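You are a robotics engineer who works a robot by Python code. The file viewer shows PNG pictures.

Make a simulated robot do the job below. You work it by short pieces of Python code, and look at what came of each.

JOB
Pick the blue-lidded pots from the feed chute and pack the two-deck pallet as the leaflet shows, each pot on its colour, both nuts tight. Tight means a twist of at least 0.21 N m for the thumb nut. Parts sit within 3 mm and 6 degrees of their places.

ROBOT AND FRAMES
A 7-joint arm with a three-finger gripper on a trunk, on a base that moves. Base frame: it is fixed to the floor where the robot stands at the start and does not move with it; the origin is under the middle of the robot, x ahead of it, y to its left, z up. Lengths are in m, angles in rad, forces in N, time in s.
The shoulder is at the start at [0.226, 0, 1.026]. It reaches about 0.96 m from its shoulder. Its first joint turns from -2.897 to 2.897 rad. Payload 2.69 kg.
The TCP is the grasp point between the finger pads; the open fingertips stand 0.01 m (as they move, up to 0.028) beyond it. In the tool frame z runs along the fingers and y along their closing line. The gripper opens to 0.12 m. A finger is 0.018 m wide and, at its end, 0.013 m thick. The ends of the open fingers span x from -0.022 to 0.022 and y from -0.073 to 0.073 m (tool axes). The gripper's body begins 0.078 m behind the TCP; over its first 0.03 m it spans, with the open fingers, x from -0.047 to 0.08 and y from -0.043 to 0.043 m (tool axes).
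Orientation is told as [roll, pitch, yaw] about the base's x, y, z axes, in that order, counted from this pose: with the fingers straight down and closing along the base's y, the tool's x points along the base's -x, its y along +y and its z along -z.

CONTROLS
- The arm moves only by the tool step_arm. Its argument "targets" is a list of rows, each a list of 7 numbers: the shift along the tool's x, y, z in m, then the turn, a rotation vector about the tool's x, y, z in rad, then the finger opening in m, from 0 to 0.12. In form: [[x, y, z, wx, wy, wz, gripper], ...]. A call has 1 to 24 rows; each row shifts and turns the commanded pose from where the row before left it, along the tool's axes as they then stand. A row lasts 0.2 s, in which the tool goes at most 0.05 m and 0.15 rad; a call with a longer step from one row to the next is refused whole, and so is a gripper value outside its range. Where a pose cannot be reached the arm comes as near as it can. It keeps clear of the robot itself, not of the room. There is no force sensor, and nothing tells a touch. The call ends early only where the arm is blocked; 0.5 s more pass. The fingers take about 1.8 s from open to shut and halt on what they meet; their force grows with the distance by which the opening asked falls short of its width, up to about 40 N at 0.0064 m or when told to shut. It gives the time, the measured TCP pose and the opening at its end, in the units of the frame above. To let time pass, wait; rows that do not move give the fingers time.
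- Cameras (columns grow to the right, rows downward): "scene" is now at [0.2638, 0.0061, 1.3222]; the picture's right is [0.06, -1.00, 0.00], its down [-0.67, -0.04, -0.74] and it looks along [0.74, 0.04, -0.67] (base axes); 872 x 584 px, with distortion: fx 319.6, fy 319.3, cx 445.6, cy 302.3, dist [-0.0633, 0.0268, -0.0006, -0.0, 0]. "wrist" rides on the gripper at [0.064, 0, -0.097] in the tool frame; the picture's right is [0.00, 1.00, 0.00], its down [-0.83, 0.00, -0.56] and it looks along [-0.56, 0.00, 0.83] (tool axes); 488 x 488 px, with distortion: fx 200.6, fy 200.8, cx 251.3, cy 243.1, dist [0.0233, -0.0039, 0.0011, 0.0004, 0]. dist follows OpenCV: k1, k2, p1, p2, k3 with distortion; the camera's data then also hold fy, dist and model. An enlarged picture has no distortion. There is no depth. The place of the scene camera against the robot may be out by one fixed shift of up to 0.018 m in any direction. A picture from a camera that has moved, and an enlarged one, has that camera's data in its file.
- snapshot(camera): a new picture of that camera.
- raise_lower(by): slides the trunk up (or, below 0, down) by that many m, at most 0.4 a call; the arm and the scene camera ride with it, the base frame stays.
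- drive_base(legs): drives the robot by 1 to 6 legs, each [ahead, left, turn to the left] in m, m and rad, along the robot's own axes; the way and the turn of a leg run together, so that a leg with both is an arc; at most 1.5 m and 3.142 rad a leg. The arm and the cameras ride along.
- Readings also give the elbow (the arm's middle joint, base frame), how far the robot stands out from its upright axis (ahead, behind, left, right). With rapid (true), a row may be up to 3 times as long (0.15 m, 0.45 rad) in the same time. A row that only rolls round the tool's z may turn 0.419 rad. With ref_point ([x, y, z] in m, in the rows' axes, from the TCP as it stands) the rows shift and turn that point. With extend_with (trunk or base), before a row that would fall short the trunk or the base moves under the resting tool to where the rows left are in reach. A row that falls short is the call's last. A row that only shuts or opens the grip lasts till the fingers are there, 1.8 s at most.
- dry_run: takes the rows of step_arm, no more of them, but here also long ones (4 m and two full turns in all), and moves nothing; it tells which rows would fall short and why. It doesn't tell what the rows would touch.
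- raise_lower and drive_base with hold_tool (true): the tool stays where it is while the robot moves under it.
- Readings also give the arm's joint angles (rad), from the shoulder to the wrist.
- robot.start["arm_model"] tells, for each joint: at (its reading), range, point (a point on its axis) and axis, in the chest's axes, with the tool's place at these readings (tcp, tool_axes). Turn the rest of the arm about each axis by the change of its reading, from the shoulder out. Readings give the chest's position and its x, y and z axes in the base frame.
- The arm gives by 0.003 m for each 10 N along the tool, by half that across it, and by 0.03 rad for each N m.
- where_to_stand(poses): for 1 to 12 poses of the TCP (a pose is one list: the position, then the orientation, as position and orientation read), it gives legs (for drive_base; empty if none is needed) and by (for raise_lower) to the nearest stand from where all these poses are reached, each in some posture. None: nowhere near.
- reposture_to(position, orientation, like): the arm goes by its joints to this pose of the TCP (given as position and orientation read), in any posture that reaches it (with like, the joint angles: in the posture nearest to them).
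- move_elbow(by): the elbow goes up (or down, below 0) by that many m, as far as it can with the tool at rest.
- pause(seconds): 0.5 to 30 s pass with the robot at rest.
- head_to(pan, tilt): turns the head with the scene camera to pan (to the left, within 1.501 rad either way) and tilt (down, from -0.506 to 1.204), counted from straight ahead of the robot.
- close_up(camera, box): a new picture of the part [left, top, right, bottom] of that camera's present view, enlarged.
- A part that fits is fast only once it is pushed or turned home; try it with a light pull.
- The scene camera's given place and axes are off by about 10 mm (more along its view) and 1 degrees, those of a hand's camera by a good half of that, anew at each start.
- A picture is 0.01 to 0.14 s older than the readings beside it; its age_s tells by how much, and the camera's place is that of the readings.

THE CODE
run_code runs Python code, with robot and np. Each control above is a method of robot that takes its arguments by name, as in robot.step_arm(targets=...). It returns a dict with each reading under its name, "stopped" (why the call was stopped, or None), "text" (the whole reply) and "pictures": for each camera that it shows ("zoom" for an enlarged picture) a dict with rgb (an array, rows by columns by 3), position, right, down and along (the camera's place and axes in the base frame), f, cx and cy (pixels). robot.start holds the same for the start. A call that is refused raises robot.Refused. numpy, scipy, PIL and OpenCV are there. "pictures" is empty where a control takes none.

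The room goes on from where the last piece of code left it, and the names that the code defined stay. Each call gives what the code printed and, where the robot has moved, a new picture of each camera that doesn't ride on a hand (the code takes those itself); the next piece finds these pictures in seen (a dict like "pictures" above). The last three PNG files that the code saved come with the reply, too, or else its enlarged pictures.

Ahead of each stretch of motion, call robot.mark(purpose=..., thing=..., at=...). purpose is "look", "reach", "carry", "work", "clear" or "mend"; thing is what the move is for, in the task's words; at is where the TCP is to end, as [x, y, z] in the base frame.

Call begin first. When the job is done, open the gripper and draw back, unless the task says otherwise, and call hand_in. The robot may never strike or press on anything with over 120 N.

Request:
begin()

```text
The code runs in /workdir/runs/start0.
clock: 0.0
position: [0.4253, 0.2459, 1.074]
orientation: [0.001, 0.001, 0.0]
opening: 0.1201
joint angles: [-2.042, 1.906, 0.908, 2.084, -2.225, -1.923, -0.279]
elbow: [0.0999, 0.3086, 1.1648]
trunk travel left (down, up): [-0.603, 0.01]
robot x, y, heading: [-0.0017, -0.0016, 0.002]
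stands out: [0.472, 0.306, 0.383, 0.306]
chest position: [0.1258, -0.0006, 1.0262]
chest axes: [[1.0, 0.0, 0.0], [0.0, 1.0, 0.0], [0.0, 0.0, 1.0]]
head pan, tilt: [0.056, 0.737]
at 0 s; pictures: scene
```

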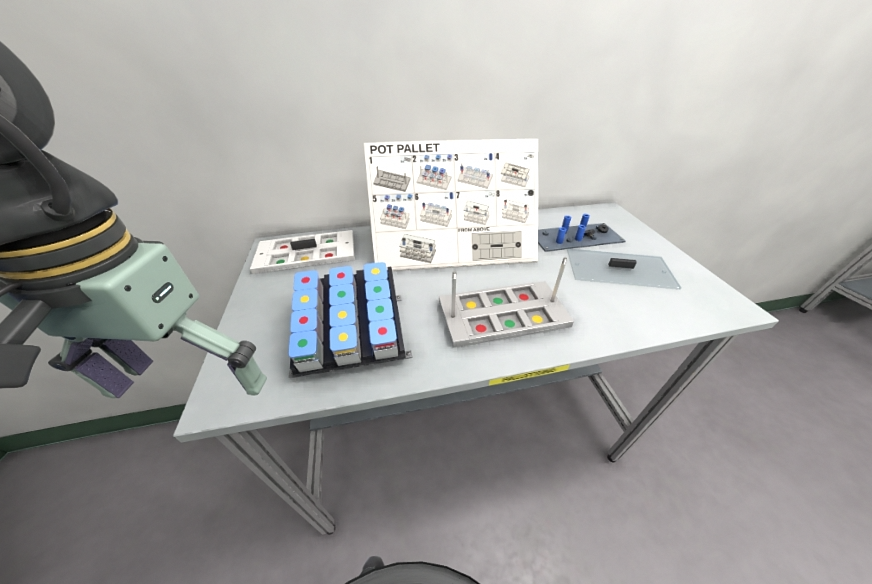

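```python
from PIL import Image
import cv2, json
print({k:v for k,v in robot.start.items() if k not in ('pictures',)})
def sv(p,name): Image.fromarray(p['rgb']).save(name)
r=robot.close_up(camera='scene',box=[355,130,550,275]); p=r['pictures']['zoom']; print(p['rgb'].shape,{k:v for k,v in p.items() if k!='rgb'}); sv(p,'leaf.png')
print(r['text'])
```

```text
{'stopped': None, 'text': 'clock: 0.0\nposition: [0.4253, 0.2459, 1.074]\norientation: [0.001, 0.001, 0.0]\nopening: 0.1201\njoint angles: [-2.042, 1.906, 0.908, 2.084, -2.225, -1.923, -0.279]\nelbow: [0.0999, 0.3086, 1.1648]\ntrunk travel left (down, up): [-0.603, 0.01]\nrobot x, y, heading: [-0.0017, -0.0016, 0.002]\nstands out: [0.472, 0.306, 0.383, 0.306]\nchest position: [0.1258, -0.0006, 1.0262]\nchest axes: [[1.0, 0.0, 0.0], [0.0, 1.0, 0.0], [0.0, 0.0, 1.0]]\nhead pan, tilt: [0.056, 0.737]', 'clock': 0.0, 'position': [0.4253, 0.2459, 1.074], 'orientation': [0.001, 0.001, 0.0], 'opening': 0.1201, 'joint angles': [-2.042, 1.906, 0.908, 2.084, -2.225, -1.923, -0.279], 'elbow': [0.0999, 0.3086, 1.1648], 'trunk travel left (down, up)': [-0.603, 0.01], 'robot x, y, heading': [-0.0017, -0.0016, 0.002], 'stands out': [0.472, 0.306, 0.383, 0.306], 'chest position': [0.1258, -0.0006, 1.0262], 'chest axes': [[1.0, 0.0, 0.0], [0.0, 1.0, 0.0], [0.0, 0.0, 1.0]], 'head pan, tilt': [0.056, 0.737], 'arm_model': {'at': [-2.04169, 1.9052, 0.90809, 2.08427, -2.22512, -1.92283, -0.27943], 'range': [[-2.86234, 2.86234], [-1.15192, 2.16421], [-2.56563, 2.56563], [0.03491, 2.56563], [-2.86234, 2.86234], [-2.00713, 2.00713], [-3.00197, 3.00197]], 'point': [[0.1, 0.0, 0.1], [0.1, 0.0, 0.0], [0.0537, 0.0909, 0.0354], [-0.0263, 0.3093, 0.1387], [0.0783, 0.3085, 0.1986], [0.2991, 0.2452, 0.283], [0.2991, 0.2452, 0.213]], 'axis': [[0.0, 0.0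, -1.0], [0.8911, 0.4537, 0.0], [-0.4286, 0.8418, 0.3282], [0.4308, 0.5097, -0.7447], [0.9023, -0.2586, 0.345], [-0.2755, -0.9613, 0.0], [0.0002, 0.0, -1.0]], 'slides': [False, False, False, False, False, False, False], 'tcp': [0.2992, 0.2452, 0.0476], 'tool_axes': [[-1.0, -0.0003, -0.0002], [-0.0003, 1.0, 0.0], [0.0002, 0.0, -1.0]]}}
(583, 872, 3) {'position': array([0.2638, 0.0061, 1.3222]), 'right': array([ 0.0566, -0.9984,  0.    ]), 'down': array([-0.6708, -0.038 , -0.7407]), 'along': array([ 0.7395,  0.0419, -0.6718]), 'f': 1253.2, 'cx': 407.9, 'cy': 690.4, 'age_s': 0.064}
3.92 times; it has an f, cx and cy of its own
at 0 s; pictures: leaf.png
```

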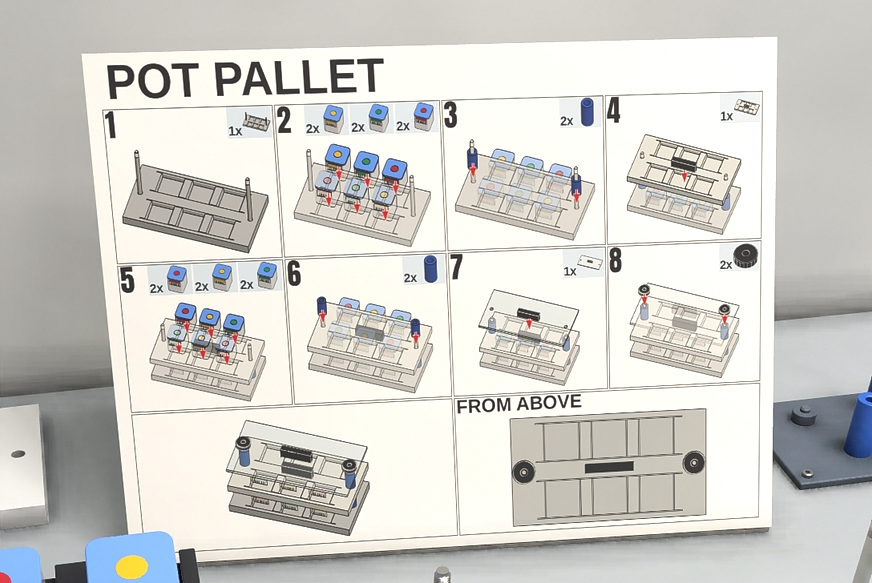

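```python
for n,b in [('l1',[366,150,460,212]),('l2',[450,150,544,212]),('l3',[366,190,460,270])]:
    r=robot.close_up(camera='scene',box=b); sv(r['pictures']['zoom'],n+'.png'); print(r['text'])
```

```text
9.11 times; it has an f, cx and cy of its own
9.08 times; it has an f, cx and cy of its own
7.18 times; it has an f, cx and cy of its own
at 0 s; pictures: l1.png, l2.png, l3.png
```

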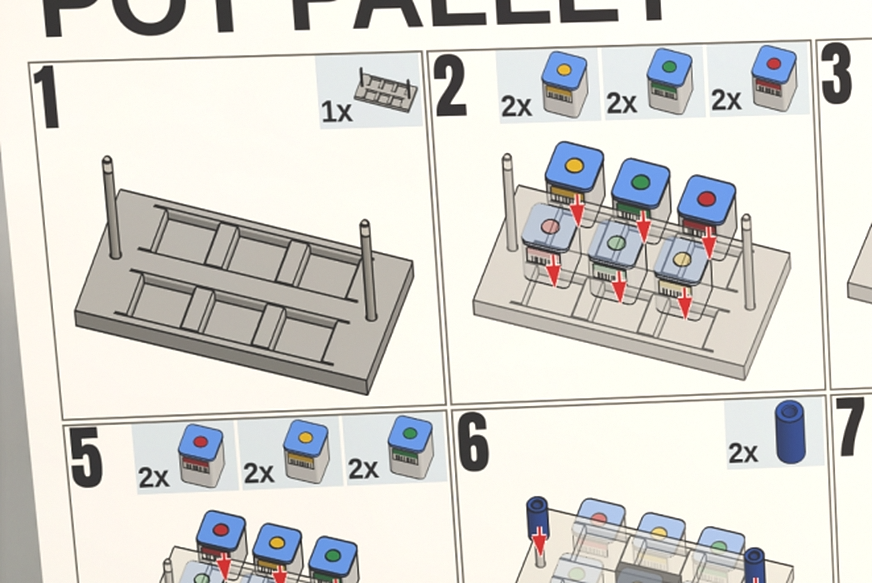

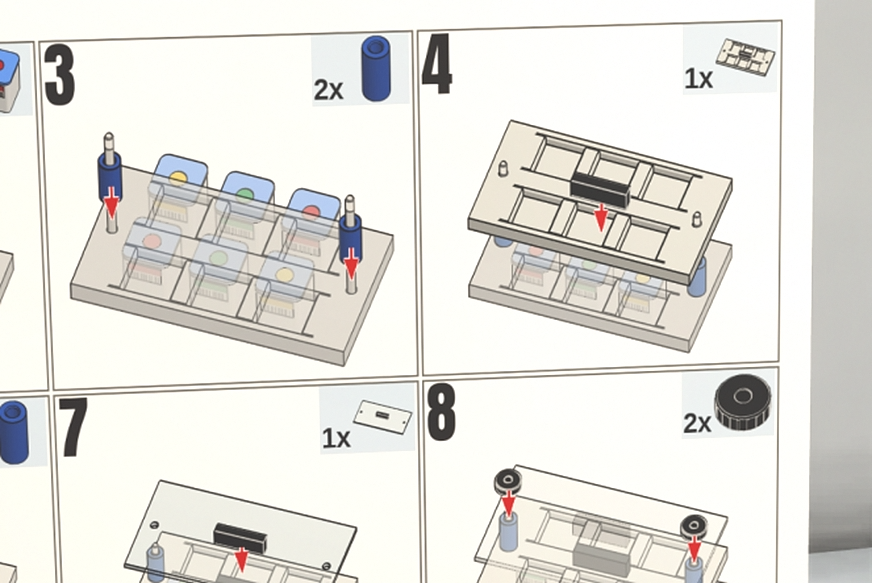

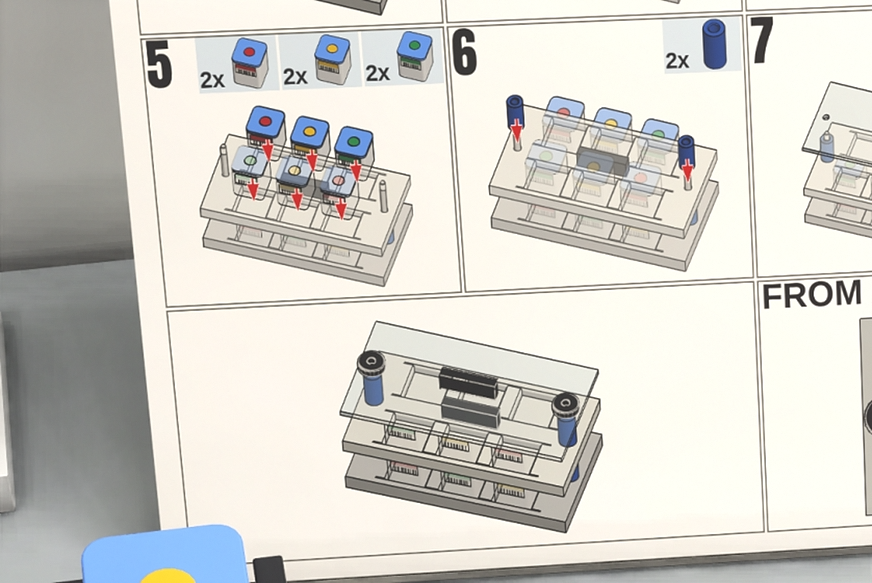

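```python
Z={}
for n,b in [('chute',[270,255,430,385]),('base',[430,250,585,355]),('small',[530,200,690,300])]:
    r=robot.close_up(camera='scene',box=b); Z[n]=r['pictures']['zoom']; sv(Z[n],n+'.png'); print(r['text'])
```

```text
4.40 times; it has an f, cx and cy of its own
5.48 times; it has an f, cx and cy of its own
5.20 times; it has an f, cx and cy of its own
at 0 s; pictures: chute.png, base.png, small.png
```

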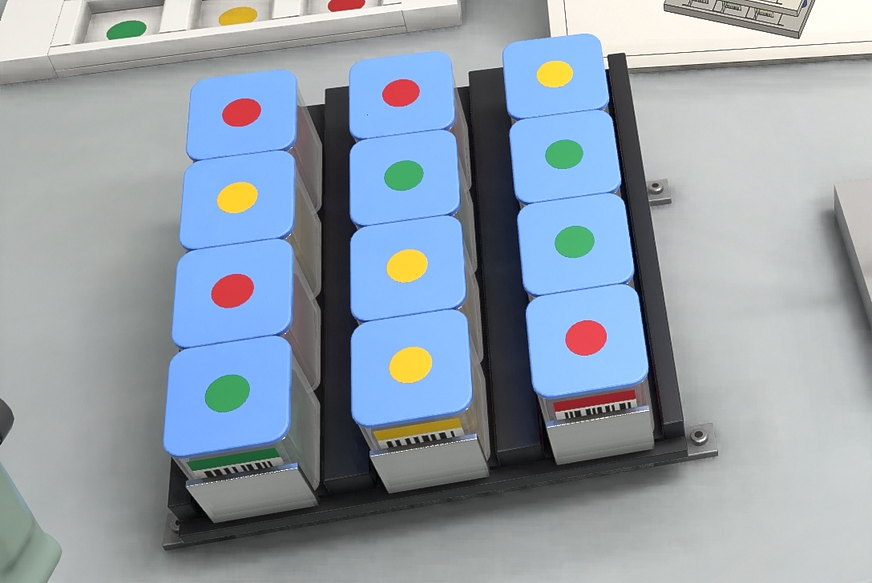

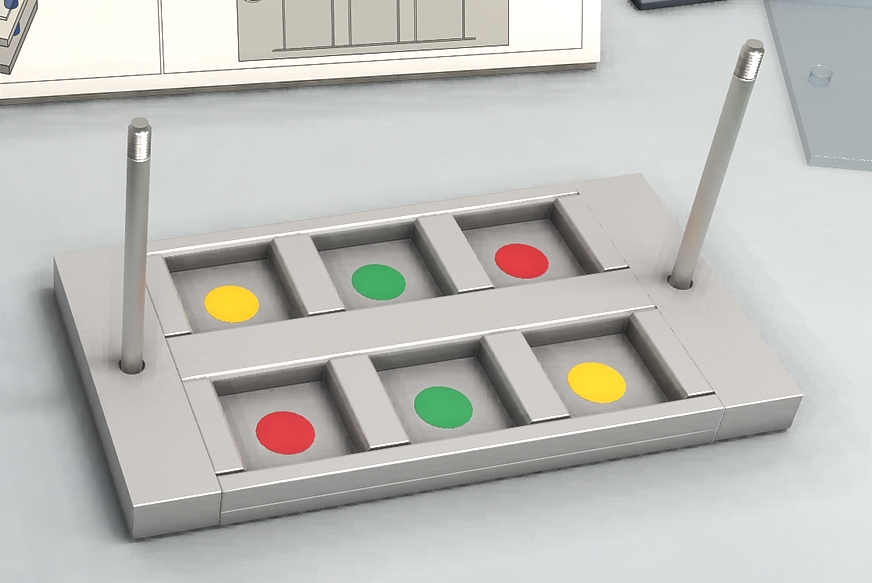

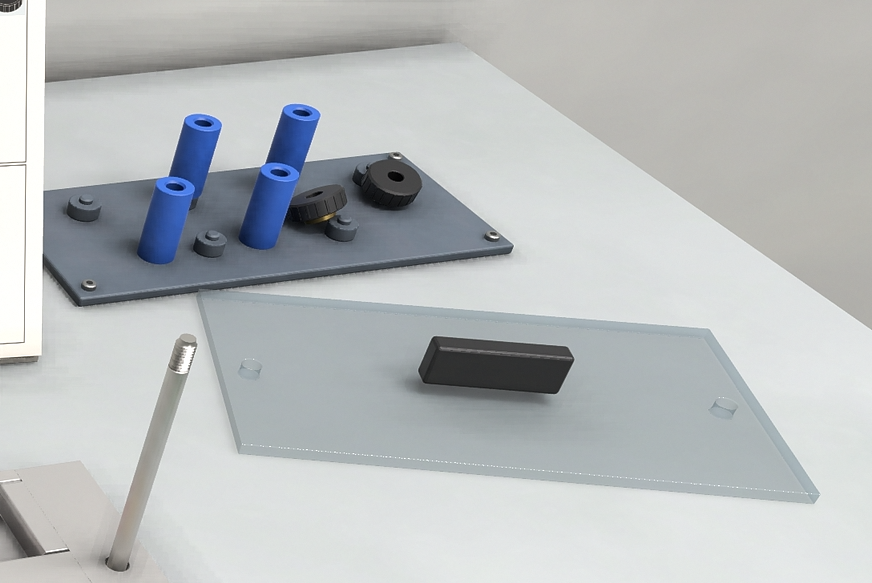

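```python
for n,b in [('tray',[555,208,630,258]),('deck',[245,215,365,290])]:
    r=robot.close_up(camera='scene',box=b); Z[n]=r['pictures']['zoom']; sv(Z[n],n+'.png'); print(r['text'])
r=robot.snapshot(camera='wrist'); W0=r['pictures']['wrist']; sv(W0,'w.png'); print({k:v for k,v in W0.items() if k!='rgb'})
print({k:v for k,v in robot.start['pictures']['scene'].items() if k!='rgb'})
```

```text
11.14 times; it has an f, cx and cy of its own
7.00 times; it has an f, cx and cy of its own
{'position': array([0.3621, 0.2449, 1.1701]), 'right': array([-5.4e-03,  1.0e+00,  5.0e-04]), 'down': array([0.8306, 0.0043, 0.5568]), 'along': array([ 0.5568,  0.0034, -0.8306]), 'f': 200.6, 'cx': 251.3, 'cy': 243.1, 'fy': 200.8, 'dist': array([ 0.0233, -0.0039,  0.0011,  0.0004,  0.    ]), 'model': 'radial', 'age_s': 0.073}
{'position': array([0.2638, 0.0061, 1.3222]), 'right': array([ 0.0566, -0.9984,  0.    ]), 'down': array([-0.6708, -0.038 , -0.7407]), 'along': array([ 0.7395,  0.0419, -0.6718]), 'f': 319.6, 'cx': 445.6, 'cy': 302.3, 'fy': 319.3, 'dist': array([-0.0633,  0.0268, -0.0006, -0.    ,  0.    ]), 'model': 'radial', 'age_s': 0.064}
at 0 s; pictures: tray.png, deck.png, w.png
```

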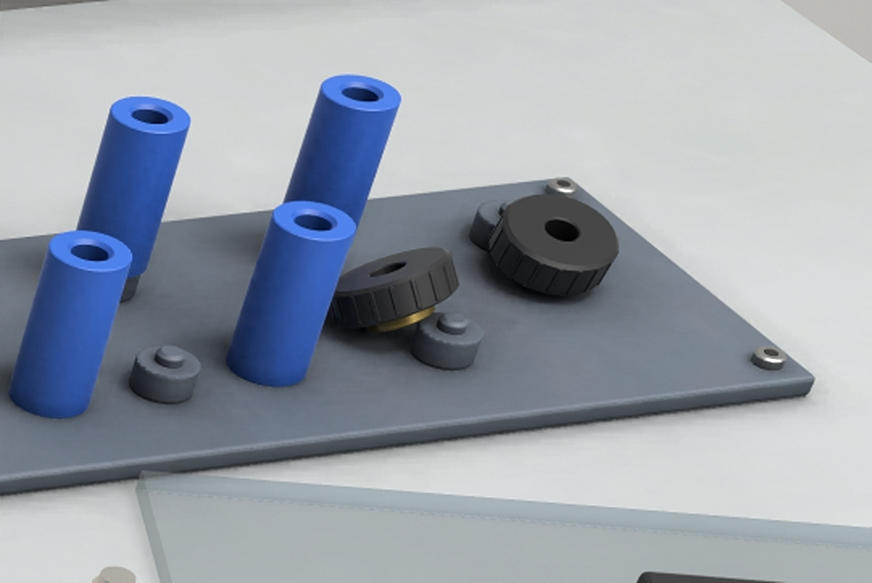

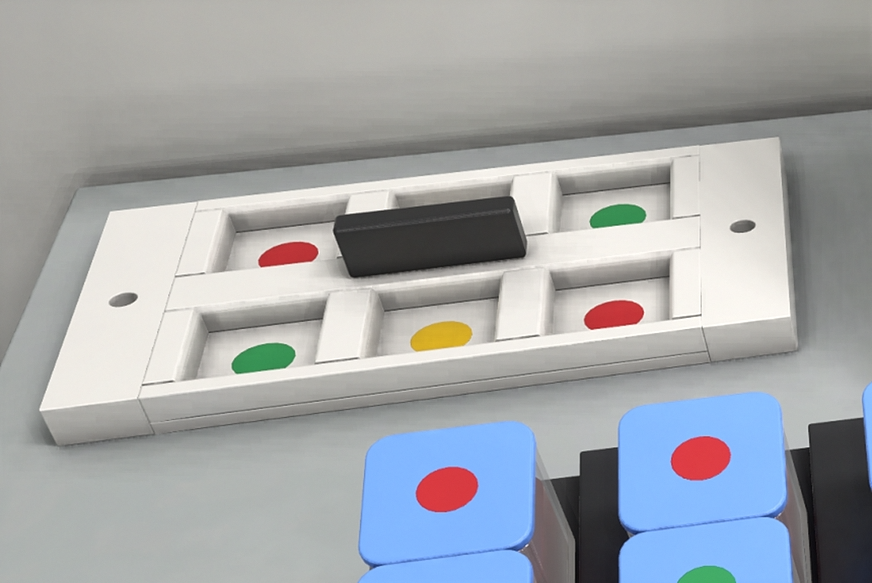

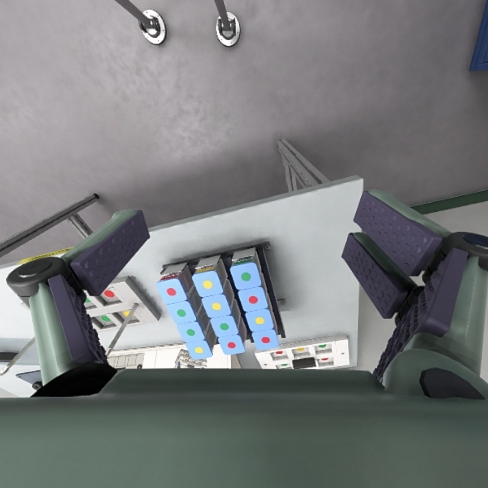

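```python
S0=robot.start['pictures']['scene']
for n,b in [('wchute',[150,235,300,370]),('wdeck',[245,325,365,375]),('wbase',[70,265,180,365])]:
    r=robot.close_up(camera='wrist',box=b); Z[n]=r['pictures']['zoom']; sv(Z[n],n+'.png'); print(r['text'],Z[n]['rgb'].shape)
def Rcam(p):
    R=np.array([p['right'],p['down'],p['along']],float).T
    U,_,Vt=np.linalg.svd(R); return U@Vt
def ray(p,uv):
    K=np.array([[p['f'],0,p['cx']],[0,p.get('fy',p['f']),p['cy']],[0,0,1.]])
    d=np.array(p.get('dist',np.zeros(5)),float)
    q=cv2.undistortPointsIter(np.array([[uv]],float),K,d,None,None,(3,100,1e-9))[0,0]
    v=Rcam(p)@np.array([q[0],q[1],1.]); return np.array(p['position'],float),v/np.linalg.norm(v)
def proj(p,X):
    X=np.atleast_2d(np.array(X,float)); Xc=(X-p['position'])@Rcam(p)
    K=np.array([[p['f'],0,p['cx']],[0,p.get('fy',p['f']),p['cy']],[0,0,1.]])
    d=np.array(p.get('dist',np.zeros(5)),float)
    return cv2.projectPoints(Xc,np.zeros(3),np.zeros(3),K,d)[0][:,0]
def onz(p,uv,z):
    o,v=ray(p,uv); return o+v*(z-o[2])/v[2]
def tri(obs):
    A=np.zeros((3,3));b=np.zeros(3);rs=[]
    for p,uv in obs:
        o,v=ray(p,uv);M=np.eye(3)-np.outer(v,v);A+=M;b+=M@o;rs.append((o,M))
    X=np.linalg.solve(A,b); return X,[float(np.linalg.norm(M@(X-o))) for o,M in rs]
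def blobs(p,col,amin=10):
    hsv=cv2.cvtColor(p['rgb'],cv2.COLOR_RGB2HSV).astype(int);h,s,v=hsv[...,0],hsv[...,1],hsv[...,2]
    m={'r':((h<8)|(h>170))&(s>110)&(v>70),'y':(h>17)&(h<35)&(s>110)&(v>90),'g':(h>55)&(h<85)&(s>100)&(v>60),'b':(h>98)&(h<120)&(s>70)&(v>90)}[col]
    n,l,st,c=cv2.connectedComponentsWithStats(m.astype(np.uint8))
    return [(c[i].round(1).tolist(),int(st[i,4]),st[i,2:4].tolist()) for i in range(1,n) if st[i,4]>=amin]
np.set_printoptions(precision=4,suppress=True,linewidth=150)
for n in ['chute','wchute','base','deck','wdeck','wbase']:
    for c in 'rgy': print(n,c,blobs(Z[n],c,30))
```

```text
3.27 times; it has an f, cx and cy of its own (488, 488, 3)
4.12 times; it has an f, cx and cy of its own (488, 488, 3)
4.52 times; it has an f, cx and cy of its own (488, 488, 3)
chute r [([344.7, 4.5], 343, [37, 12]), ([400.5, 92.5], 739, [36, 26]), ([241.1, 112.0], 781, [37, 27]), ([232.1, 290.4], 1033, [41, 32]), ([585.6, 337.5], 1077, [40, 34]), ([594.2, 400.1], 767, [83, 21])]
chute g [([126.2, 29.5], 508, [39, 18]), ([563.8, 153.9], 829, [37, 29]), ([403.5, 175.1], 865, [38, 29]), ([574.2, 241.4], 952, [39, 32]), ([226.9, 392.8], 1223, [43, 37]), ([233.1, 458.8], 816, [91, 22])]
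chute y [([237.6, 15.8], 521, [38, 19]), ([554.2, 73.7], 692, [35, 25]), ([236.9, 197.1], 894, [39, 29]), ([406.6, 265.4], 983, [40, 32]), ([410.0, 364.5], 1133, [41, 36]), ([417.3, 428.8], 867, [88, 23])]
wchute r [([60.9, 163.8], 307, [56, 17]), ([68.8, 210.0], 526, [29, 24]), ([334.5, 236.1], 531, [28, 23]), ([375.1, 366.0], 397, [26, 19]), ([264.7, 382.8], 369, [25, 19]), ([419.0, 405.8], 166, [24, 10])]
wchute g [([301.2, 113.0], 350, [59, 18]), ([311.2, 161.6], 634, [31, 26]), ([101.8, 278.5], 468, [27, 22]), ([240.9, 323.1], 438, [27, 21]), ([131.7, 341.2], 404, [26, 20]), ([435.4, 444.7], 87, [21, 6])]
wchute y [([177.7, 139.1], 359, [58, 17]), ([186.6, 186.5], 556, [29, 24]), ([214.8, 258.0], 493, [28, 23]), ([355.8, 304.1], 462, [27, 21]), ([159.4, 398.6], 345, [24, 18]), ([482.2, 395.8], 85, [12, 9])]
base r [([521.2, 260.7], 1438, [54, 35]), ([285.0, 432.5], 1970, [59, 42])]
base g [([378.2, 281.8], 1459, [53, 35]), ([442.9, 406.9], 1837, [57, 41])]
base y [([231.0, 303.6], 1617, [55, 38]), ([596.0, 382.2], 1842, [59, 41])]
deck r [([288.5, 253.9], 1035, [59, 25]), ([613.6, 314.5], 1272, [60, 28]), ([700.3, 457.9], 1949, [58, 43]), ([446.5, 489.1], 2053, [60, 44])]
deck g [([617.6, 215.6], 911, [56, 23]), ([263.6, 358.0], 1334, [63, 29]), ([707.6, 575.5], 721, [58, 17])]
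deck y [([441.1, 335.9], 1350, [61, 30])]
wdeck r [([32.4, 41.4], 873, [37, 30]), ([83.6, 204.9], 658, [34, 25]), ([139.2, 255.0], 265, [30, 13]), ([324.3, 280.5], 190, [29, 10])]
wdeck g [([314.8, 228.0], 279, [30, 13]), ([159.1, 304.3], 155, [26, 9])]
wdeck y [([59.2, 127.0], 756, [35, 27]), ([225.5, 241.7], 294, [31, 14])]
wbase r [([435.6, 78.1], 611, [79, 25]), ([446.4, 142.1], 1037, [40, 34]), ([171.7, 149.2], 1042, [47, 31])]
wbase g [([77.0, 177.3], 262, [21, 21]), ([481.4, 235.4], 323, [15, 29]), ([156.0, 258.4], 678, [41, 25])]
wbase y [([248.4, 236.0], 431, [27, 24]), ([275.5, 246.0], 35, [7, 9])]
at 0 s; pictures: wchute.png, wdeck.png, wbase.png
```

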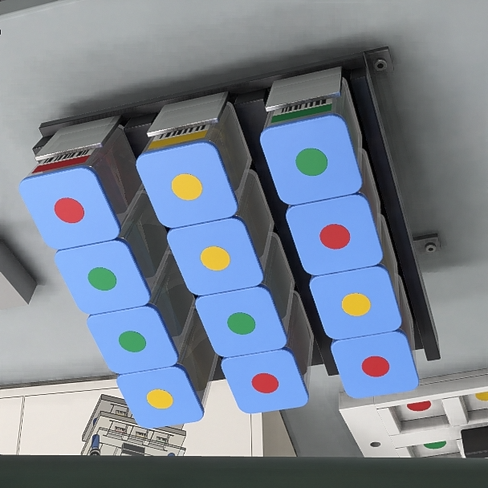

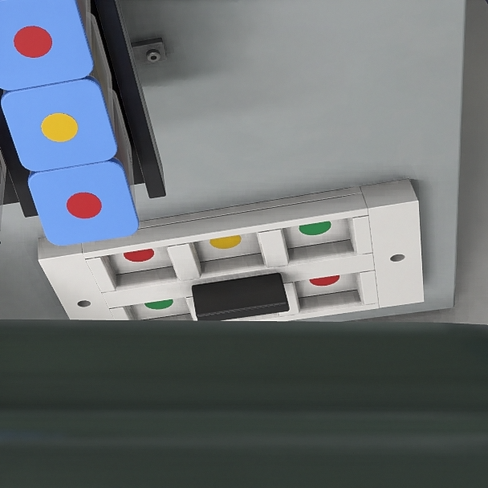

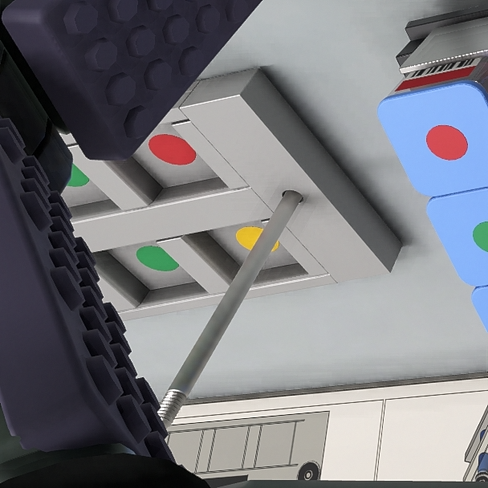

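```python
sc={'L0':(226.9,392.8),'L1':(232.1,290.4),'L2':(236.9,197.1),'L3':(241.1,112.0),'M0':(410,364.5),'M1':(406.6,265.4),'M2':(403.5,175.1),'M3':(400.5,92.5),'R0':(585.6,337.5),'R1':(574.2,241.4),'R2':(563.8,153.9),'R3':(554.2,73.7)}
wc={'L0':(311.2,161.6),'L1':(334.5,236.1),'L2':(355.8,304.1),'L3':(375.1,366.0),'M0':(186.6,186.5),'M1':(214.8,258),'M2':(240.9,323.1),'M3':(264.7,382.8),'R0':(68.8,210),'R1':(101.8,278.5),'R2':(131.7,341.2),'R3':(159.4,398.6)}
for k in sc: print(k,*tri([(Z['chute'],sc[k]),(Z['wchute'],wc[k])]))
print('base red',*tri([(Z['base'],(285,432.5)),(Z['wbase'],(172,149))]))
print('base yel',*tri([(Z['base'],(231,303.6)),(Z['wbase'],(257,240))]))
print('rod foot',*tri([(Z['base'],(132,367)),(Z['wbase'],(292,196))]))
print('base corner',*tri([(Z['base'],(133,506)),(Z['wbase'],(240,94))]))
print('base corner bot',*tri([(Z['base'],(134,539)),(Z['wbase'],(262,68))]))
print('deck holeL',*tri([(Z['deck'],(122.5,299)),(Z['wdeck'],(397,258))]))
print('deck holeR',*tri([(Z['deck'],(742.5,226)),(Z['wdeck'],(83,303))]))
print('table corner',*tri([(S0,(175,435)),(W0,(363,178))]))
print('screw',*tri([(Z['chute'],(174,523)),(Z['wchute'],(381,65))]))
```

```text
L0 [0.5611 0.2382 0.9588] [0.00013964271942253399, 0.00013964271942264926]
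L1 [0.5994 0.2488 0.9678] [0.00031488260605492174, 0.0003148826060547184]
L2 [0.638  0.2595 0.9766] [0.0007015169170505852, 0.0007015169170506347]
L3 [0.6766 0.2702 0.9854] [0.0010912626344650022, 0.0010912626344653157]
M0 [0.5789 0.1814 0.9566] [7.387849246514981e-05, 7.387849246522967e-05]
M1 [0.6173 0.1921 0.9659] [0.0002608600844161924, 0.0002608600844159654]
M2 [0.656  0.2029 0.9748] [0.0005824176976669122, 0.0005824176976670032]
M3 [0.6946 0.2136 0.9838] [0.0008666877511559496, 0.0008666877511558487]
R0 [0.596  0.1237 0.9552] [4.103628307402382e-05, 4.103628307391092e-05]
R1 [0.6348 0.1347 0.9644] [0.00025128696536468693, 0.0002512869653645643]
R2 [0.6733 0.1455 0.9737] [0.0004904840175691803, 0.0004904840175692856]
R3 [0.7118 0.1564 0.9827] [0.0007417520273416561, 0.000741752027341543]
base red [ 0.6718 -0.036   0.8903] [8.498288437484754e-05, 8.498288437482884e-05]
base yel [ 0.7334 -0.0179  0.8918] [0.00012122324732586677, 0.00012122324732583669]
rod foot [0.6902 0.0164 0.9006] [0.000360344817487379, 0.0003603448174876322]
base corner [0.6287 0.0137 0.8995] [0.0001708203536748454, 0.0001708203536751604]
base corner bot [0.6306 0.0131 0.8815] [0.000458037791796109, 0.00045803779179617865]
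deck holeL [0.8558 0.4694 0.9134] [0.0025107700401006718, 0.0025107700401009823]
deck holeR [0.9244 0.2858 0.9059] [0.0017117239838714386, 0.0017117239838712424]
table corner [0.4397 0.3989 0.8903] [0.0017815290764342602, 0.001781529076434295]
screw [0.5505 0.2722 0.8983] [0.0010478320973168064, 0.0010478320973165043]
at 0 s; pictures: none, as the robot has not moved
```

```python
B=Z['base']
for n,uv,z in [('fr',(285,432.5),.89),('fg',(442.9,406.9),.89),('fy',(596,382.2),.89),('by',(231,303.6),.89),('bg',(378.2,281.8),.89),('br',(521.2,260.7),.89),('rodL',(132,367),.9),('rodR',(681,282),.9),('c1',(133,506),.9),('c2',(802,396),.9),('c3',(641,174),.9),('c4',(54,256),.9)]:
    print(n,onz(B,uv,z))
for z in [1.0,1.01,1.02,1.03]: print(z,onz(B,(140,123),z),onz(B,(753,45),z))
T=Z['small']
for n,uv,z in [('sl1 foot',(156,252),.888),('sl2 foot',(259,239),.888),('sl1 top',(175,186),.935),('sl2 top',(281,172),.935),('sl3',(203,122),.94),('sl4',(301,111),.94),('nut1',(315,195),.905),('nut2',(395,178),.905),('cov hL',(250,365),.887),('cov hR',(724,404),.887),('cov c1',(241,445),.887),('cov c2',(819,494),.887),('cov c3',(708,328),.887),('cov c4',(197,290),.887)]:
    print(n,onz(T,uv,z))
D=Z['deck']
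for n,uv,z in [('hL',(122.5,299),.9),('hR',(742.5,226),.9),('c1',(40,411),.9),('c2',(794,317),.9),('c3',(779,138),.9),('c4',(110,211),.9)]: print(n,onz(D,uv,z))
for uv in [(175,435),(778,321),(618,204),(254,236)]: print('table',onz(S0,uv,.881))
for uv in [(376,268),(538,262)]: print('leaf',onz(S0,uv,.881))
for z in [1.05,1.1,1.15]: print(onz(S0,(364,143),z),onz(S0,(538,139),z))
```

```text
fr [ 0.672  -0.0361  0.89  ]
fg [ 0.687  -0.0903  0.89  ]
fy [ 0.702  -0.1444  0.89  ]
by [ 0.7352 -0.018   0.89  ]
bg [ 0.7501 -0.0723  0.89  ]
br [ 0.765  -0.1264  0.89  ]
rodL [0.6903 0.0164 0.9   ]
rodR [ 0.7449 -0.1794  0.9   ]
c1 [0.628  0.0136 0.9   ]
c2 [ 0.6892 -0.209   0.9   ]
c3 [ 0.8073 -0.176   0.9   ]
c4 [0.7464 0.0472 0.9   ]
1.0 [0.6953 0.0157 1.    ] [ 0.7484 -0.1808  1.    ]
1.01 [0.6819 0.0154 1.01  ] [ 0.7334 -0.175   1.01  ]
1.02 [0.6685 0.0151 1.02  ] [ 0.7184 -0.1692  1.02  ]
1.03 [0.6551 0.0148 1.03  ] [ 0.7033 -0.1634  1.03  ]
sl1 foot [ 0.9933 -0.2476  0.888 ]
sl2 foot [ 1.0086 -0.3015  0.888 ]
sl1 top [ 0.9738 -0.2412  0.935 ]
sl2 top [ 0.99  -0.294  0.935]
sl3 [ 1.0287 -0.2652  0.94  ]
sl4 [ 1.0431 -0.3161  0.94  ]
nut1 [ 1.0236 -0.328   0.905 ]
nut2 [ 1.0433 -0.3732  0.905 ]
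cov hL [ 0.8996 -0.2705  0.887 ]
cov hR [ 0.8814 -0.4706  0.887 ]
cov c1 [ 0.8397 -0.2519  0.887 ]
cov c2 [ 0.8199 -0.481   0.887 ]
cov c3 [ 0.9418 -0.4906  0.887 ]
cov c4 [ 0.9612 -0.2607  0.887 ]
hL [0.8791 0.4882 0.9   ]
hR [0.9369 0.2914 0.9   ]
c1 [0.8152 0.4829 0.9   ]
c2 [0.8813 0.2577 0.9   ]
c3 [0.9988 0.2956 0.9   ]
c4 [0.934  0.5205 0.9   ]
table [0.4418 0.4078 0.881 ]
table [ 0.7308 -0.633   0.881 ]
table [ 1.2497 -0.4923  0.881 ]
table [0.9897 0.5732 0.881 ]
leaf [0.8596 0.203  0.881 ]
leaf [ 0.906  -0.1799  0.881 ]
[1.2433 0.3009 1.05  ] [ 1.316  -0.2151  1.05  ]
[1.0634 0.2467 1.1   ] [ 1.1227 -0.1745  1.1   ]
[0.8834 0.1926 1.15  ] [ 0.9295 -0.1338  1.15  ]
at 0 s; pictures: none, as the robot has not moved
```

```python
r=robot.close_up(camera='scene',box=[0,200,300,420]); Z['grip']=r['pictures']['zoom']; sv(Z['grip'],'grip.png')
r=robot.close_up(camera='wrist',box=[0,150,200,400]); Z['g1']=r['pictures']['zoom']; sv(Z['g1'],'g1.png')
r=robot.close_up(camera='wrist',box=[288,150,488,400]); Z['g2']=r['pictures']['zoom']; sv(Z['g2'],'g2.png')
from scipy.spatial.transform import Rotation as Rot
from scipy.optimize import least_squares
AM=robot.start['arm_model']
R0=np.diag([-1.,1,-1])
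def ori2R(o): return Rot.from_euler('xyz',o).as_matrix()@R0
def R2ori(R): return Rot.from_matrix(R@R0.T).as_euler('xyz')
def fk(q):
    R=np.eye(3);t=np.zeros(3);pts=[]
    for i in range(7):
        a=np.array(AM['axis'][i]);a/=np.linalg.norm(a);p=np.array(AM['point'][i])
        pts.append(R@p+t)
        Ri=Rot.from_rotvec(a*(q[i]-AM['at'][i])).as_matrix()
        t=t+R@(p-Ri@p);R=R@Ri
    return R@np.array(AM['tcp'])+t,R@np.array(AM['tool_axes']).T,np.array(pts)
print(fk(np.zeros(7)))
yaw=np.radians(15.5)
poses=[[0.561,0.238,0.95,0,-0.22,yaw],[0.596,0.124,0.95,0,-.22,yaw],[0.672,-0.036,0.93,0,0,yaw],[0.765,-0.126,0.93,0,0,yaw],[0.687,-0.09,1.05,0,0,yaw],[0.908,0.39,0.915,0,0,yaw+np.pi/2],[0.908,0.39,1.05,0,0,yaw+np.pi/2],[0.89,-0.37,0.9,0,0,np.pi/2-.1],[1.043,-0.316,0.92,0,0,yaw],[1.043,-0.373,0.9,0,0,yaw],[0.745,-0.18,1.06,0,0,yaw]]
r=robot.where_to_stand(poses=poses); print(r['text'])
```

```text
(array([ 0.1   ,  0.0001, -0.9554]), array([[-1.    ,  0.    , -0.0001],
       [ 0.    ,  1.    ,  0.0001],
       [ 0.0001,  0.0001, -1.    ]]), array([[ 0.1   ,  0.    ,  0.1   ],
       [ 0.1   ,  0.    ,  0.    ],
       [ 0.1   ,  0.    , -0.108 ],
       [ 0.1353,  0.0001, -0.36  ],
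       [ 0.1   ,  0.    , -0.4753],
       [ 0.0999,  0.    , -0.72  ],
       [ 0.0999,  0.    , -0.79  ]]))
legs: None
by: None
at 0 s; pictures: scene, grip.png, g1.png, g2.png
```

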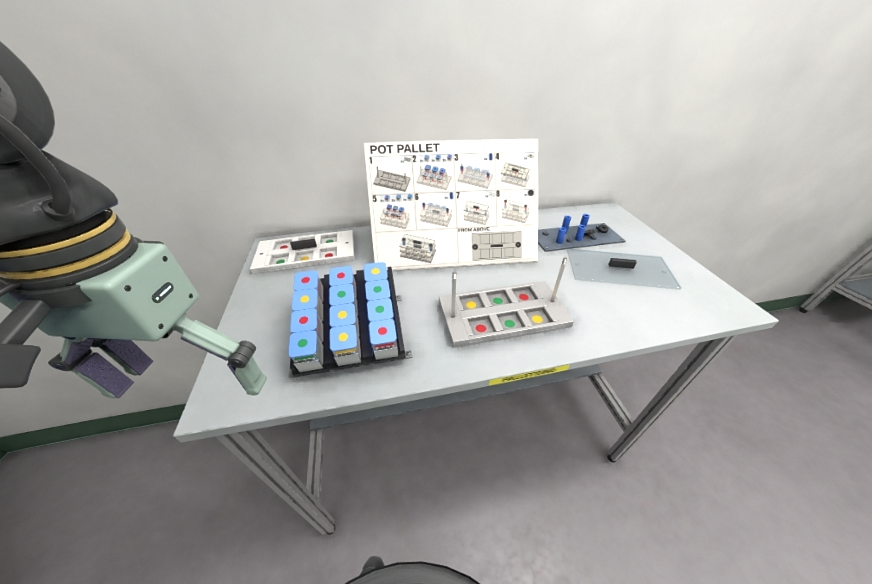

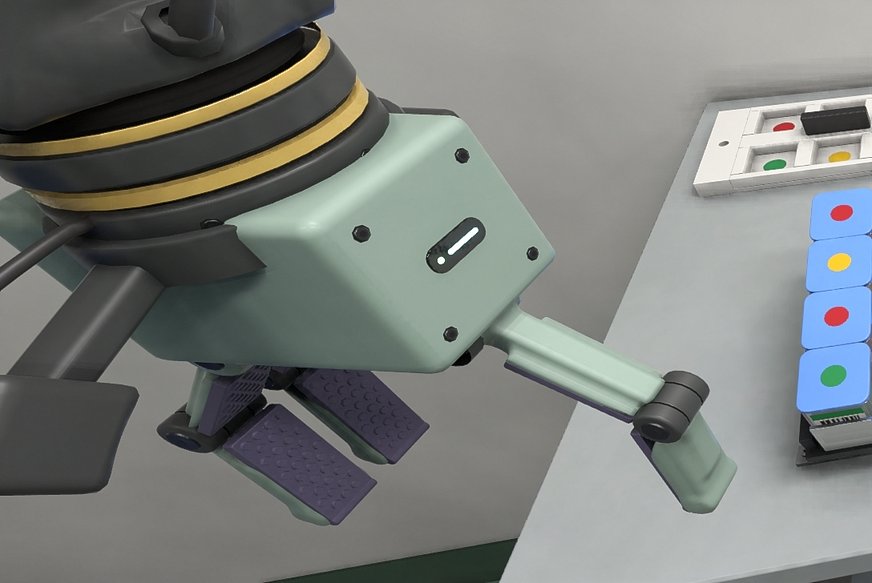

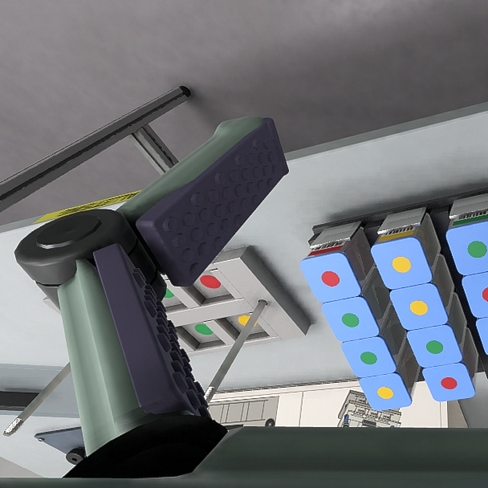

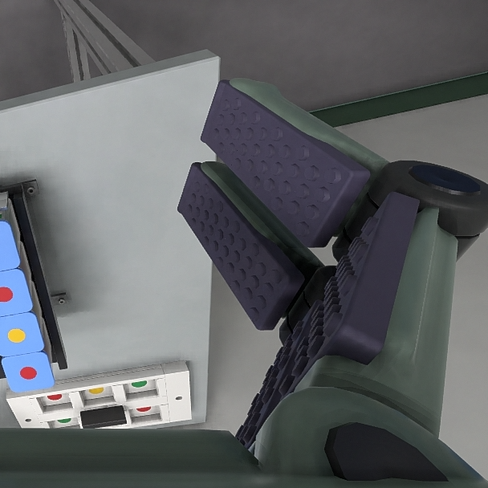

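```python
LO=np.array(AM['range'])[:,0];HI=np.array(AM['range'])[:,1]
def ik(pos,R,q0,chest=np.array([0.1258,0,1.0262]),head=0.0,w=0.002,marg=0.03):
    Rc=Rot.from_euler('z',head).as_matrix()
    pc=Rc.T@(np.array(pos)-chest);Rr=Rc.T@R
    def f(q):
        p,Rq,_=fk(q); return np.r_[p-pc,0.2*Rot.from_matrix(Rq@Rr.T).as_rotvec(),w*(q-q0)]
    s=least_squares(f,np.clip(q0,LO+marg+1e-3,HI-marg-1e-3),bounds=(LO+marg,HI-marg),max_nfev=60)
    return s.x,np.linalg.norm(s.fun[:6]),fk(s.x)[2]@Rc.T+chest
q0=np.array(AM['at'])
import time;t=time.time()
for z in [0.9,0.95,1.0,1.07]:
    q=q0.copy()
    for r in [0.2,0.25,0.3,0.4,0.5,0.6,0.65,0.68,0.70]:
        q,e,P=ik([0.226+r,0,z],ori2R([0,0,0]),q)
        print(z,r,round(e,4),q.round(2),P[3].round(3))
print(time.time()-t)
```

```text
0.9 0.2 0.0381 [-1.47  2.13  1.24  2.54 -2.27 -1.35 -1.04] [0.288 0.294 1.228]
0.9 0.25 0.0063 [-1.46  2.13  1.28  2.54 -2.15 -1.28 -1.07] [0.294 0.293 1.227]
0.9 0.3 0.0 [-1.36  2.13  1.37  2.42 -2.09 -1.27 -1.04] [0.324 0.286 1.224]
0.9 0.4 0.0 [-1.13  2.09  1.54  2.12 -2.04 -1.33 -0.94] [0.392 0.267 1.205]
0.9 0.5 0.0 [-0.91  2.02  1.66  1.76 -2.   -1.41 -0.8 ] [0.454 0.235 1.179]
0.9 0.6 0.0 [-0.67  1.93  1.74  1.33 -1.96 -1.5  -0.62] [0.514 0.182 1.147]
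0.9 0.65 0.0 [-0.52  1.88  1.77  1.04 -1.94 -1.56 -0.49] [0.543 0.141 1.128]
0.9 0.68 0.0 [-0.4   1.84  1.8   0.82 -1.92 -1.6  -0.39] [0.56  0.105 1.114]
0.9 0.7 0.0 [-0.3   1.81  1.81  0.6  -1.9  -1.63 -0.29] [0.573 0.07  1.102]
0.95 0.2 0.0196 [-1.6   2.13  1.    2.54 -2.39 -1.42 -1.02] [0.248 0.295 1.235]
0.95 0.25 0.0 [-1.53  2.13  1.1   2.49 -2.27 -1.38 -1.04] [0.271 0.294 1.232]
0.95 0.3 0.0 [-1.39  2.13  1.22  2.36 -2.2  -1.39 -1.01] [0.311 0.288 1.229]
0.95 0.4 0.0 [-1.15  2.11  1.43  2.06 -2.11 -1.43 -0.91] [0.382 0.265 1.216]
0.95 0.5 0.0 [-0.92  2.05  1.57  1.71 -2.05 -1.51 -0.78] [0.448 0.232 1.193]
0.95 0.6 0.0 [-0.66  1.97  1.67  1.27 -1.98 -1.59 -0.6 ] [0.511 0.176 1.163]
0.95 0.65 0.0 [-0.5   1.92  1.72  0.97 -1.95 -1.65 -0.46] [0.541 0.131 1.145]
0.95 0.68 0.0 [-0.36  1.89  1.76  0.72 -1.92 -1.69 -0.35] [0.56  0.09  1.132]
0.95 0.7 0.0001 [-0.22  1.85  1.79  0.44 -1.88 -1.73 -0.22] [0.573 0.043 1.117]
1.0 0.2 0.0 [-1.7   2.13  0.8   2.51 -2.48 -1.48 -1.  ] [0.213 0.292 1.239]
1.0 0.25 0.0 [-1.54  2.13  0.97  2.4  -2.37 -1.5  -1.01] [0.263 0.293 1.235]
1.0 0.3 0.0 [-1.41  2.13  1.1   2.28 -2.29 -1.52 -0.99] [0.305 0.287 1.232]
1.0 0.4 0.0 [-1.16  2.13  1.32  1.99 -2.18 -1.54 -0.89] [0.377 0.262 1.225]
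1.0 0.5 0.0 [-0.91  2.08  1.49  1.64 -2.09 -1.61 -0.76] [0.445 0.226 1.205]
1.0 0.6 0.0 [-0.64  2.01  1.61  1.19 -2.   -1.69 -0.57] [0.51  0.165 1.178]
1.0 0.65 0.0 [-0.45  1.96  1.68  0.87 -1.94 -1.74 -0.42] [0.541 0.115 1.161]
1.0 0.68 0.0 [-0.29  1.93  1.73  0.56 -1.89 -1.79 -0.28] [0.561 0.063 1.146]
1.0 0.7 0.0048 [-0.1   1.89  1.78  0.2  -1.84 -1.82 -0.1 ] [0.572 0.001 1.131]
1.07 0.2 0.0 [-1.67  2.13  0.68  2.35 -2.58 -1.67 -1.01] [0.22  0.29  1.242]
1.07 0.25 0.0 [-1.51  2.13  0.83  2.25 -2.46 -1.68 -1.01] [0.27  0.29  1.239]
1.07 0.3 0.0 [-1.38  2.13  0.96  2.13 -2.37 -1.7  -0.99] [0.311 0.282 1.236]
1.07 0.4 0.0 [-1.13  2.13  1.19  1.86 -2.22 -1.72 -0.89] [0.381 0.255 1.23 ]
1.07 0.5 0.0 [-0.88  2.1   1.37  1.51 -2.1  -1.77 -0.74] [0.448 0.214 1.215]
1.07 0.6 0.0 [-0.57  2.05  1.53  1.03 -1.97 -1.85 -0.52] [0.513 0.143 1.194]
1.07 0.65 0.0001 [-0.34  2.01  1.62  0.62 -1.88 -1.9  -0.32] [0.545 0.074 1.179]
1.07 0.68 0.008 [-0.11  1.98  1.71  0.2  -1.79 -1.91 -0.1 ] [0.56  0.001 1.165]
1.07 0.7 0.0203 [-0.1   1.97  1.7   0.2  -1.77 -1.86 -0.1 ] [ 0.561 -0.     1.163]
3.0559868812561035
at 0 s; pictures: none, as the robot has not moved
```

```python
LOG=[]
CMD={'p':np.array([0.425,0.2452,1.0738]),'R':ori2R([0,0,0]),'g':0.12}
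LAST=robot.start
def mkrows(wps,v=0.045,w=0.13,start=None):
    # wps: list of (pos,R,g[,v]) ; straight pieces
    p,R,g=(CMD['p'].copy(),CMD['R'].copy(),CMD['g']) if start is None else start
    rows=[]
    for wp in wps:
        p1=np.array(wp[0],float) if wp[0] is not None else p.copy(); R1=wp[1] if wp[1] is not None else R.copy(); g1=wp[2] if wp[2] is not None else g
        vv=wp[3] if len(wp)>3 else v
        rv=Rot.from_matrix(R.T@R1).as_rotvec()
        n=max(1,int(np.ceil(max(np.linalg.norm(p1-p)/vv,np.linalg.norm(rv)/w)-1e-9)))
        d=(p1-p)/n
        for i in range(n):
            rows.append([*(R.T@d),*(rv/n),g1]); R=R@Rot.from_rotvec(rv/n).as_matrix()
        p=p1;R=R1;g=g1
    return [[float(x) for x in r] for r in rows],(p,R,g)
def meas(r):
    return np.array(r['position']),ori2R(r['orientation'])
def fkw(r):
    p,R,_=fk(np.array(r['joint angles']));C=np.array(r['chest axes']).T
    return C@p+np.array(r['chest position']),C@R
def report(r):
    p,R=meas(r);pf,Rf=fkw(r)
    print('t',r['clock'],'stop',r['stopped'],'pos',p,'ori',r['orientation'],'open',r['opening'],'\n  meas-cmd mm',((p-CMD['p'])*1e3).round(1),'mrad',(Rot.from_matrix(R@CMD['R'].T).as_rotvec()*1e3).round(1),'fk-cmd',((pf-CMD['p'])*1e3).round(1),(Rot.from_matrix(Rf@CMD['R'].T).as_rotvec()*1e3).round(1),'\n  q',r['joint angles'],'elbow',r['elbow'])
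def send(rows,end,quiet=False,**kw):
    global LAST
    assert len(rows)<=24,len(rows)
    r=robot.step_arm(targets=rows,**kw); LAST=r
    CMD['p'],CMD['R'],CMD['g']=end[0].copy(),end[1].copy(),end[2]
    LOG.append((CMD['p'].copy(),CMD['R'].copy(),{k:v for k,v in r.items() if k!='pictures'}))
    if not quiet or r['stopped']: report(r)
    if r['stopped']: print(r['text']); raise RuntimeError('stopped')
    return r
def go(wps,v=0.045,w=0.13,**kw):
    rows,end=mkrows(wps,v,w); return send(rows,end,**kw)
PIC={}
def tag(p):
    p['cmd']=(CMD['p'].copy(),CMD['R'].copy()); p['meas']=meas(LAST); p['fk']=fkw(LAST); p['open']=LAST['opening']; return p
def snap(name,cam='wrist',save=True):
    p=tag(robot.snapshot(camera=cam)['pictures'][cam]); p['cam']=cam; PIC[name]=p
    if save: sv(p,name+'.png')
    return p
def zoom(name,box,cam='wrist',save=True):
    p=tag(robot.close_up(camera=cam,box=[int(round(x)) for x in box])['pictures']['zoom']); p['cam']=cam; PIC[name]=p
    if save: sv(p,name+'.png')
    return p
for k in Z:
    tag(Z[k]); Z[k]['cam']='wrist' if k in('wchute','wdeck','wbase','g1','g2') else 'scene'
tag(W0);tag(S0);W0['cam']='wrist';S0['cam']='scene'
yawC=np.radians(15.6); tilt=np.radians(12.3)
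Rch=ori2R([0,-tilt,yawC]); nch=-Rch[:,2]
tgt=np.array([0.596,0.1237,0.955])+nch*0.115
rows,end=mkrows([(tgt,Rch,0.047)],v=0.03)
print(robot.dry_run(targets=rows)['text'])
robot.mark(purpose='reach',thing='red pot at the front of the feed chute',at=(np.array([0.596,0.1237,0.955])+nch*0.012).tolist())
r=send(rows,end); print(r['text']); print(list(r['pictures']))
snap('a1')
```

```text
every row is in reach
t 1.9 stop None pos [0.5749 0.1167 1.0671] ori [0.001, -0.211, 0.276] open 0.0472 
  meas-cmd mm [ 2.5 -0.4 -0.3] mrad [-0.1  3.8  3.9] fk-cmd [ 1.7 -0.5  0.2] [1.6 1.7 7. ] 
  q [-1.543, 1.969, 0.962, 2.103, -2.054, -1.724, -1.018] elbow [0.2653, 0.3243, 1.1822]
clock: 1.9
position: [0.5749, 0.1167, 1.0671]
orientation: [0.001, -0.211, 0.276]
opening: 0.0472
joint angles: [-1.543, 1.969, 0.962, 2.103, -2.054, -1.724, -1.018]
elbow: [0.2653, 0.3243, 1.1822]
joints allow a turn about the tool's z of: [4.014, 0.0]
trunk travel left (down, up): [-0.603, 0.01]
robot x, y, heading: [-0.0017, -0.0016, 0.002]
stands out: [0.605, 0.306, 0.4, 0.306]
chest position: [0.1252, -0.0002, 1.0255]
chest axes: [[1.0, 0.0, 0.0], [0.0, 1.0, 0.0], [0.0, 0.0, 1.0]]
head pan, tilt: [0.056, 0.737]
[]
at 2 s; pictures: scene, a1.png
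```

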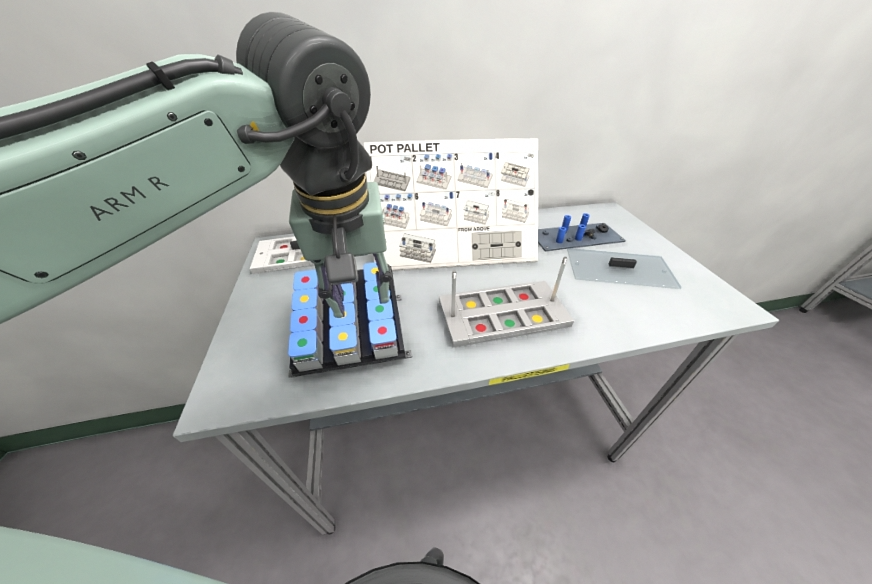

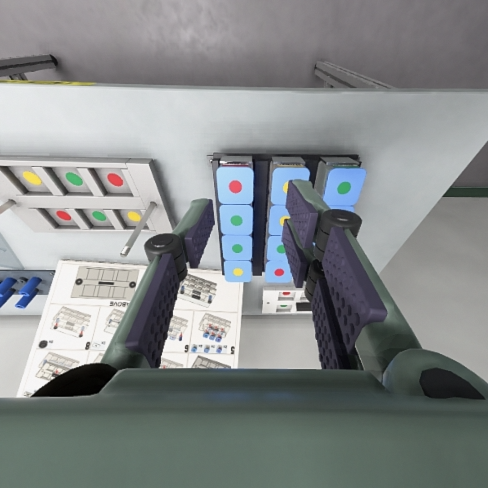

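```python
zoom('a1c',[205,140,375,310]);zoom('a1b',[0,125,175,300]);zoom('a1s',[290,230,410,380],cam='scene')
p=PIC['a1']
print(p['position'],p['cmd'][0]+p['cmd'][1]@[0.064,0,-0.097]); print(p['cmd'][1].T@Rcam(p)); print(W0['cmd'][1].T@Rcam(W0), W0['cmd'][1].T@(W0['position']-W0['cmd'][0]))
for n in ['a1c','a1b']:
    for c in 'rgy': print(n,c,blobs(PIC[n],c,30))
```

```text
[0.495  0.0933 1.147 ] [0.4923 0.0947 1.1485]
[[ 0.0093 -0.8326 -0.5539]
 [ 1.      0.0077  0.0052]
 [-0.0001 -0.5539  0.8326]]
[[ 0.0054 -0.8306 -0.5568]
 [ 1.      0.0043  0.0034]
 [-0.0005 -0.5568  0.8306]] [ 0.0629 -0.0003 -0.0963]
a1c r [([86.8, 71.9], 266, [75, 5]), ([87.2, 132.8], 1011, [36, 36]), ([213.8, 379.8], 418, [27, 20]), ([233.9, 440.2], 146, [21, 8])]
a1c g [([402.1, 76.6], 254, [74, 4]), ([399.2, 137.0], 1007, [37, 35]), ([90.2, 230.3], 756, [33, 29]), ([92.7, 311.0], 566, [30, 25]), ([219.1, 313.2], 431, [24, 24]), ([225.8, 475.7], 79, [19, 5])]
a1c y [([246.6, 74.2], 279, [75, 5]), ([233.2, 134.7], 323, [15, 32]), ([226.3, 228.7], 333, [29, 27]), ([94.8, 378.6], 428, [27, 20])]
a1b r [([314.4, 152.2], 1079, [43, 36]), ([173.9, 251.9], 691, [40, 27])]
a1b g [([202.5, 150.8], 1048, [46, 35]), ([270.1, 253.0], 658, [37, 25])]
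a1b y [([90.3, 149.2], 1124, [50, 37]), ([366.2, 254.2], 708, [37, 27])]
at 2 s; pictures: a1c.png, a1b.png, a1s.png
```

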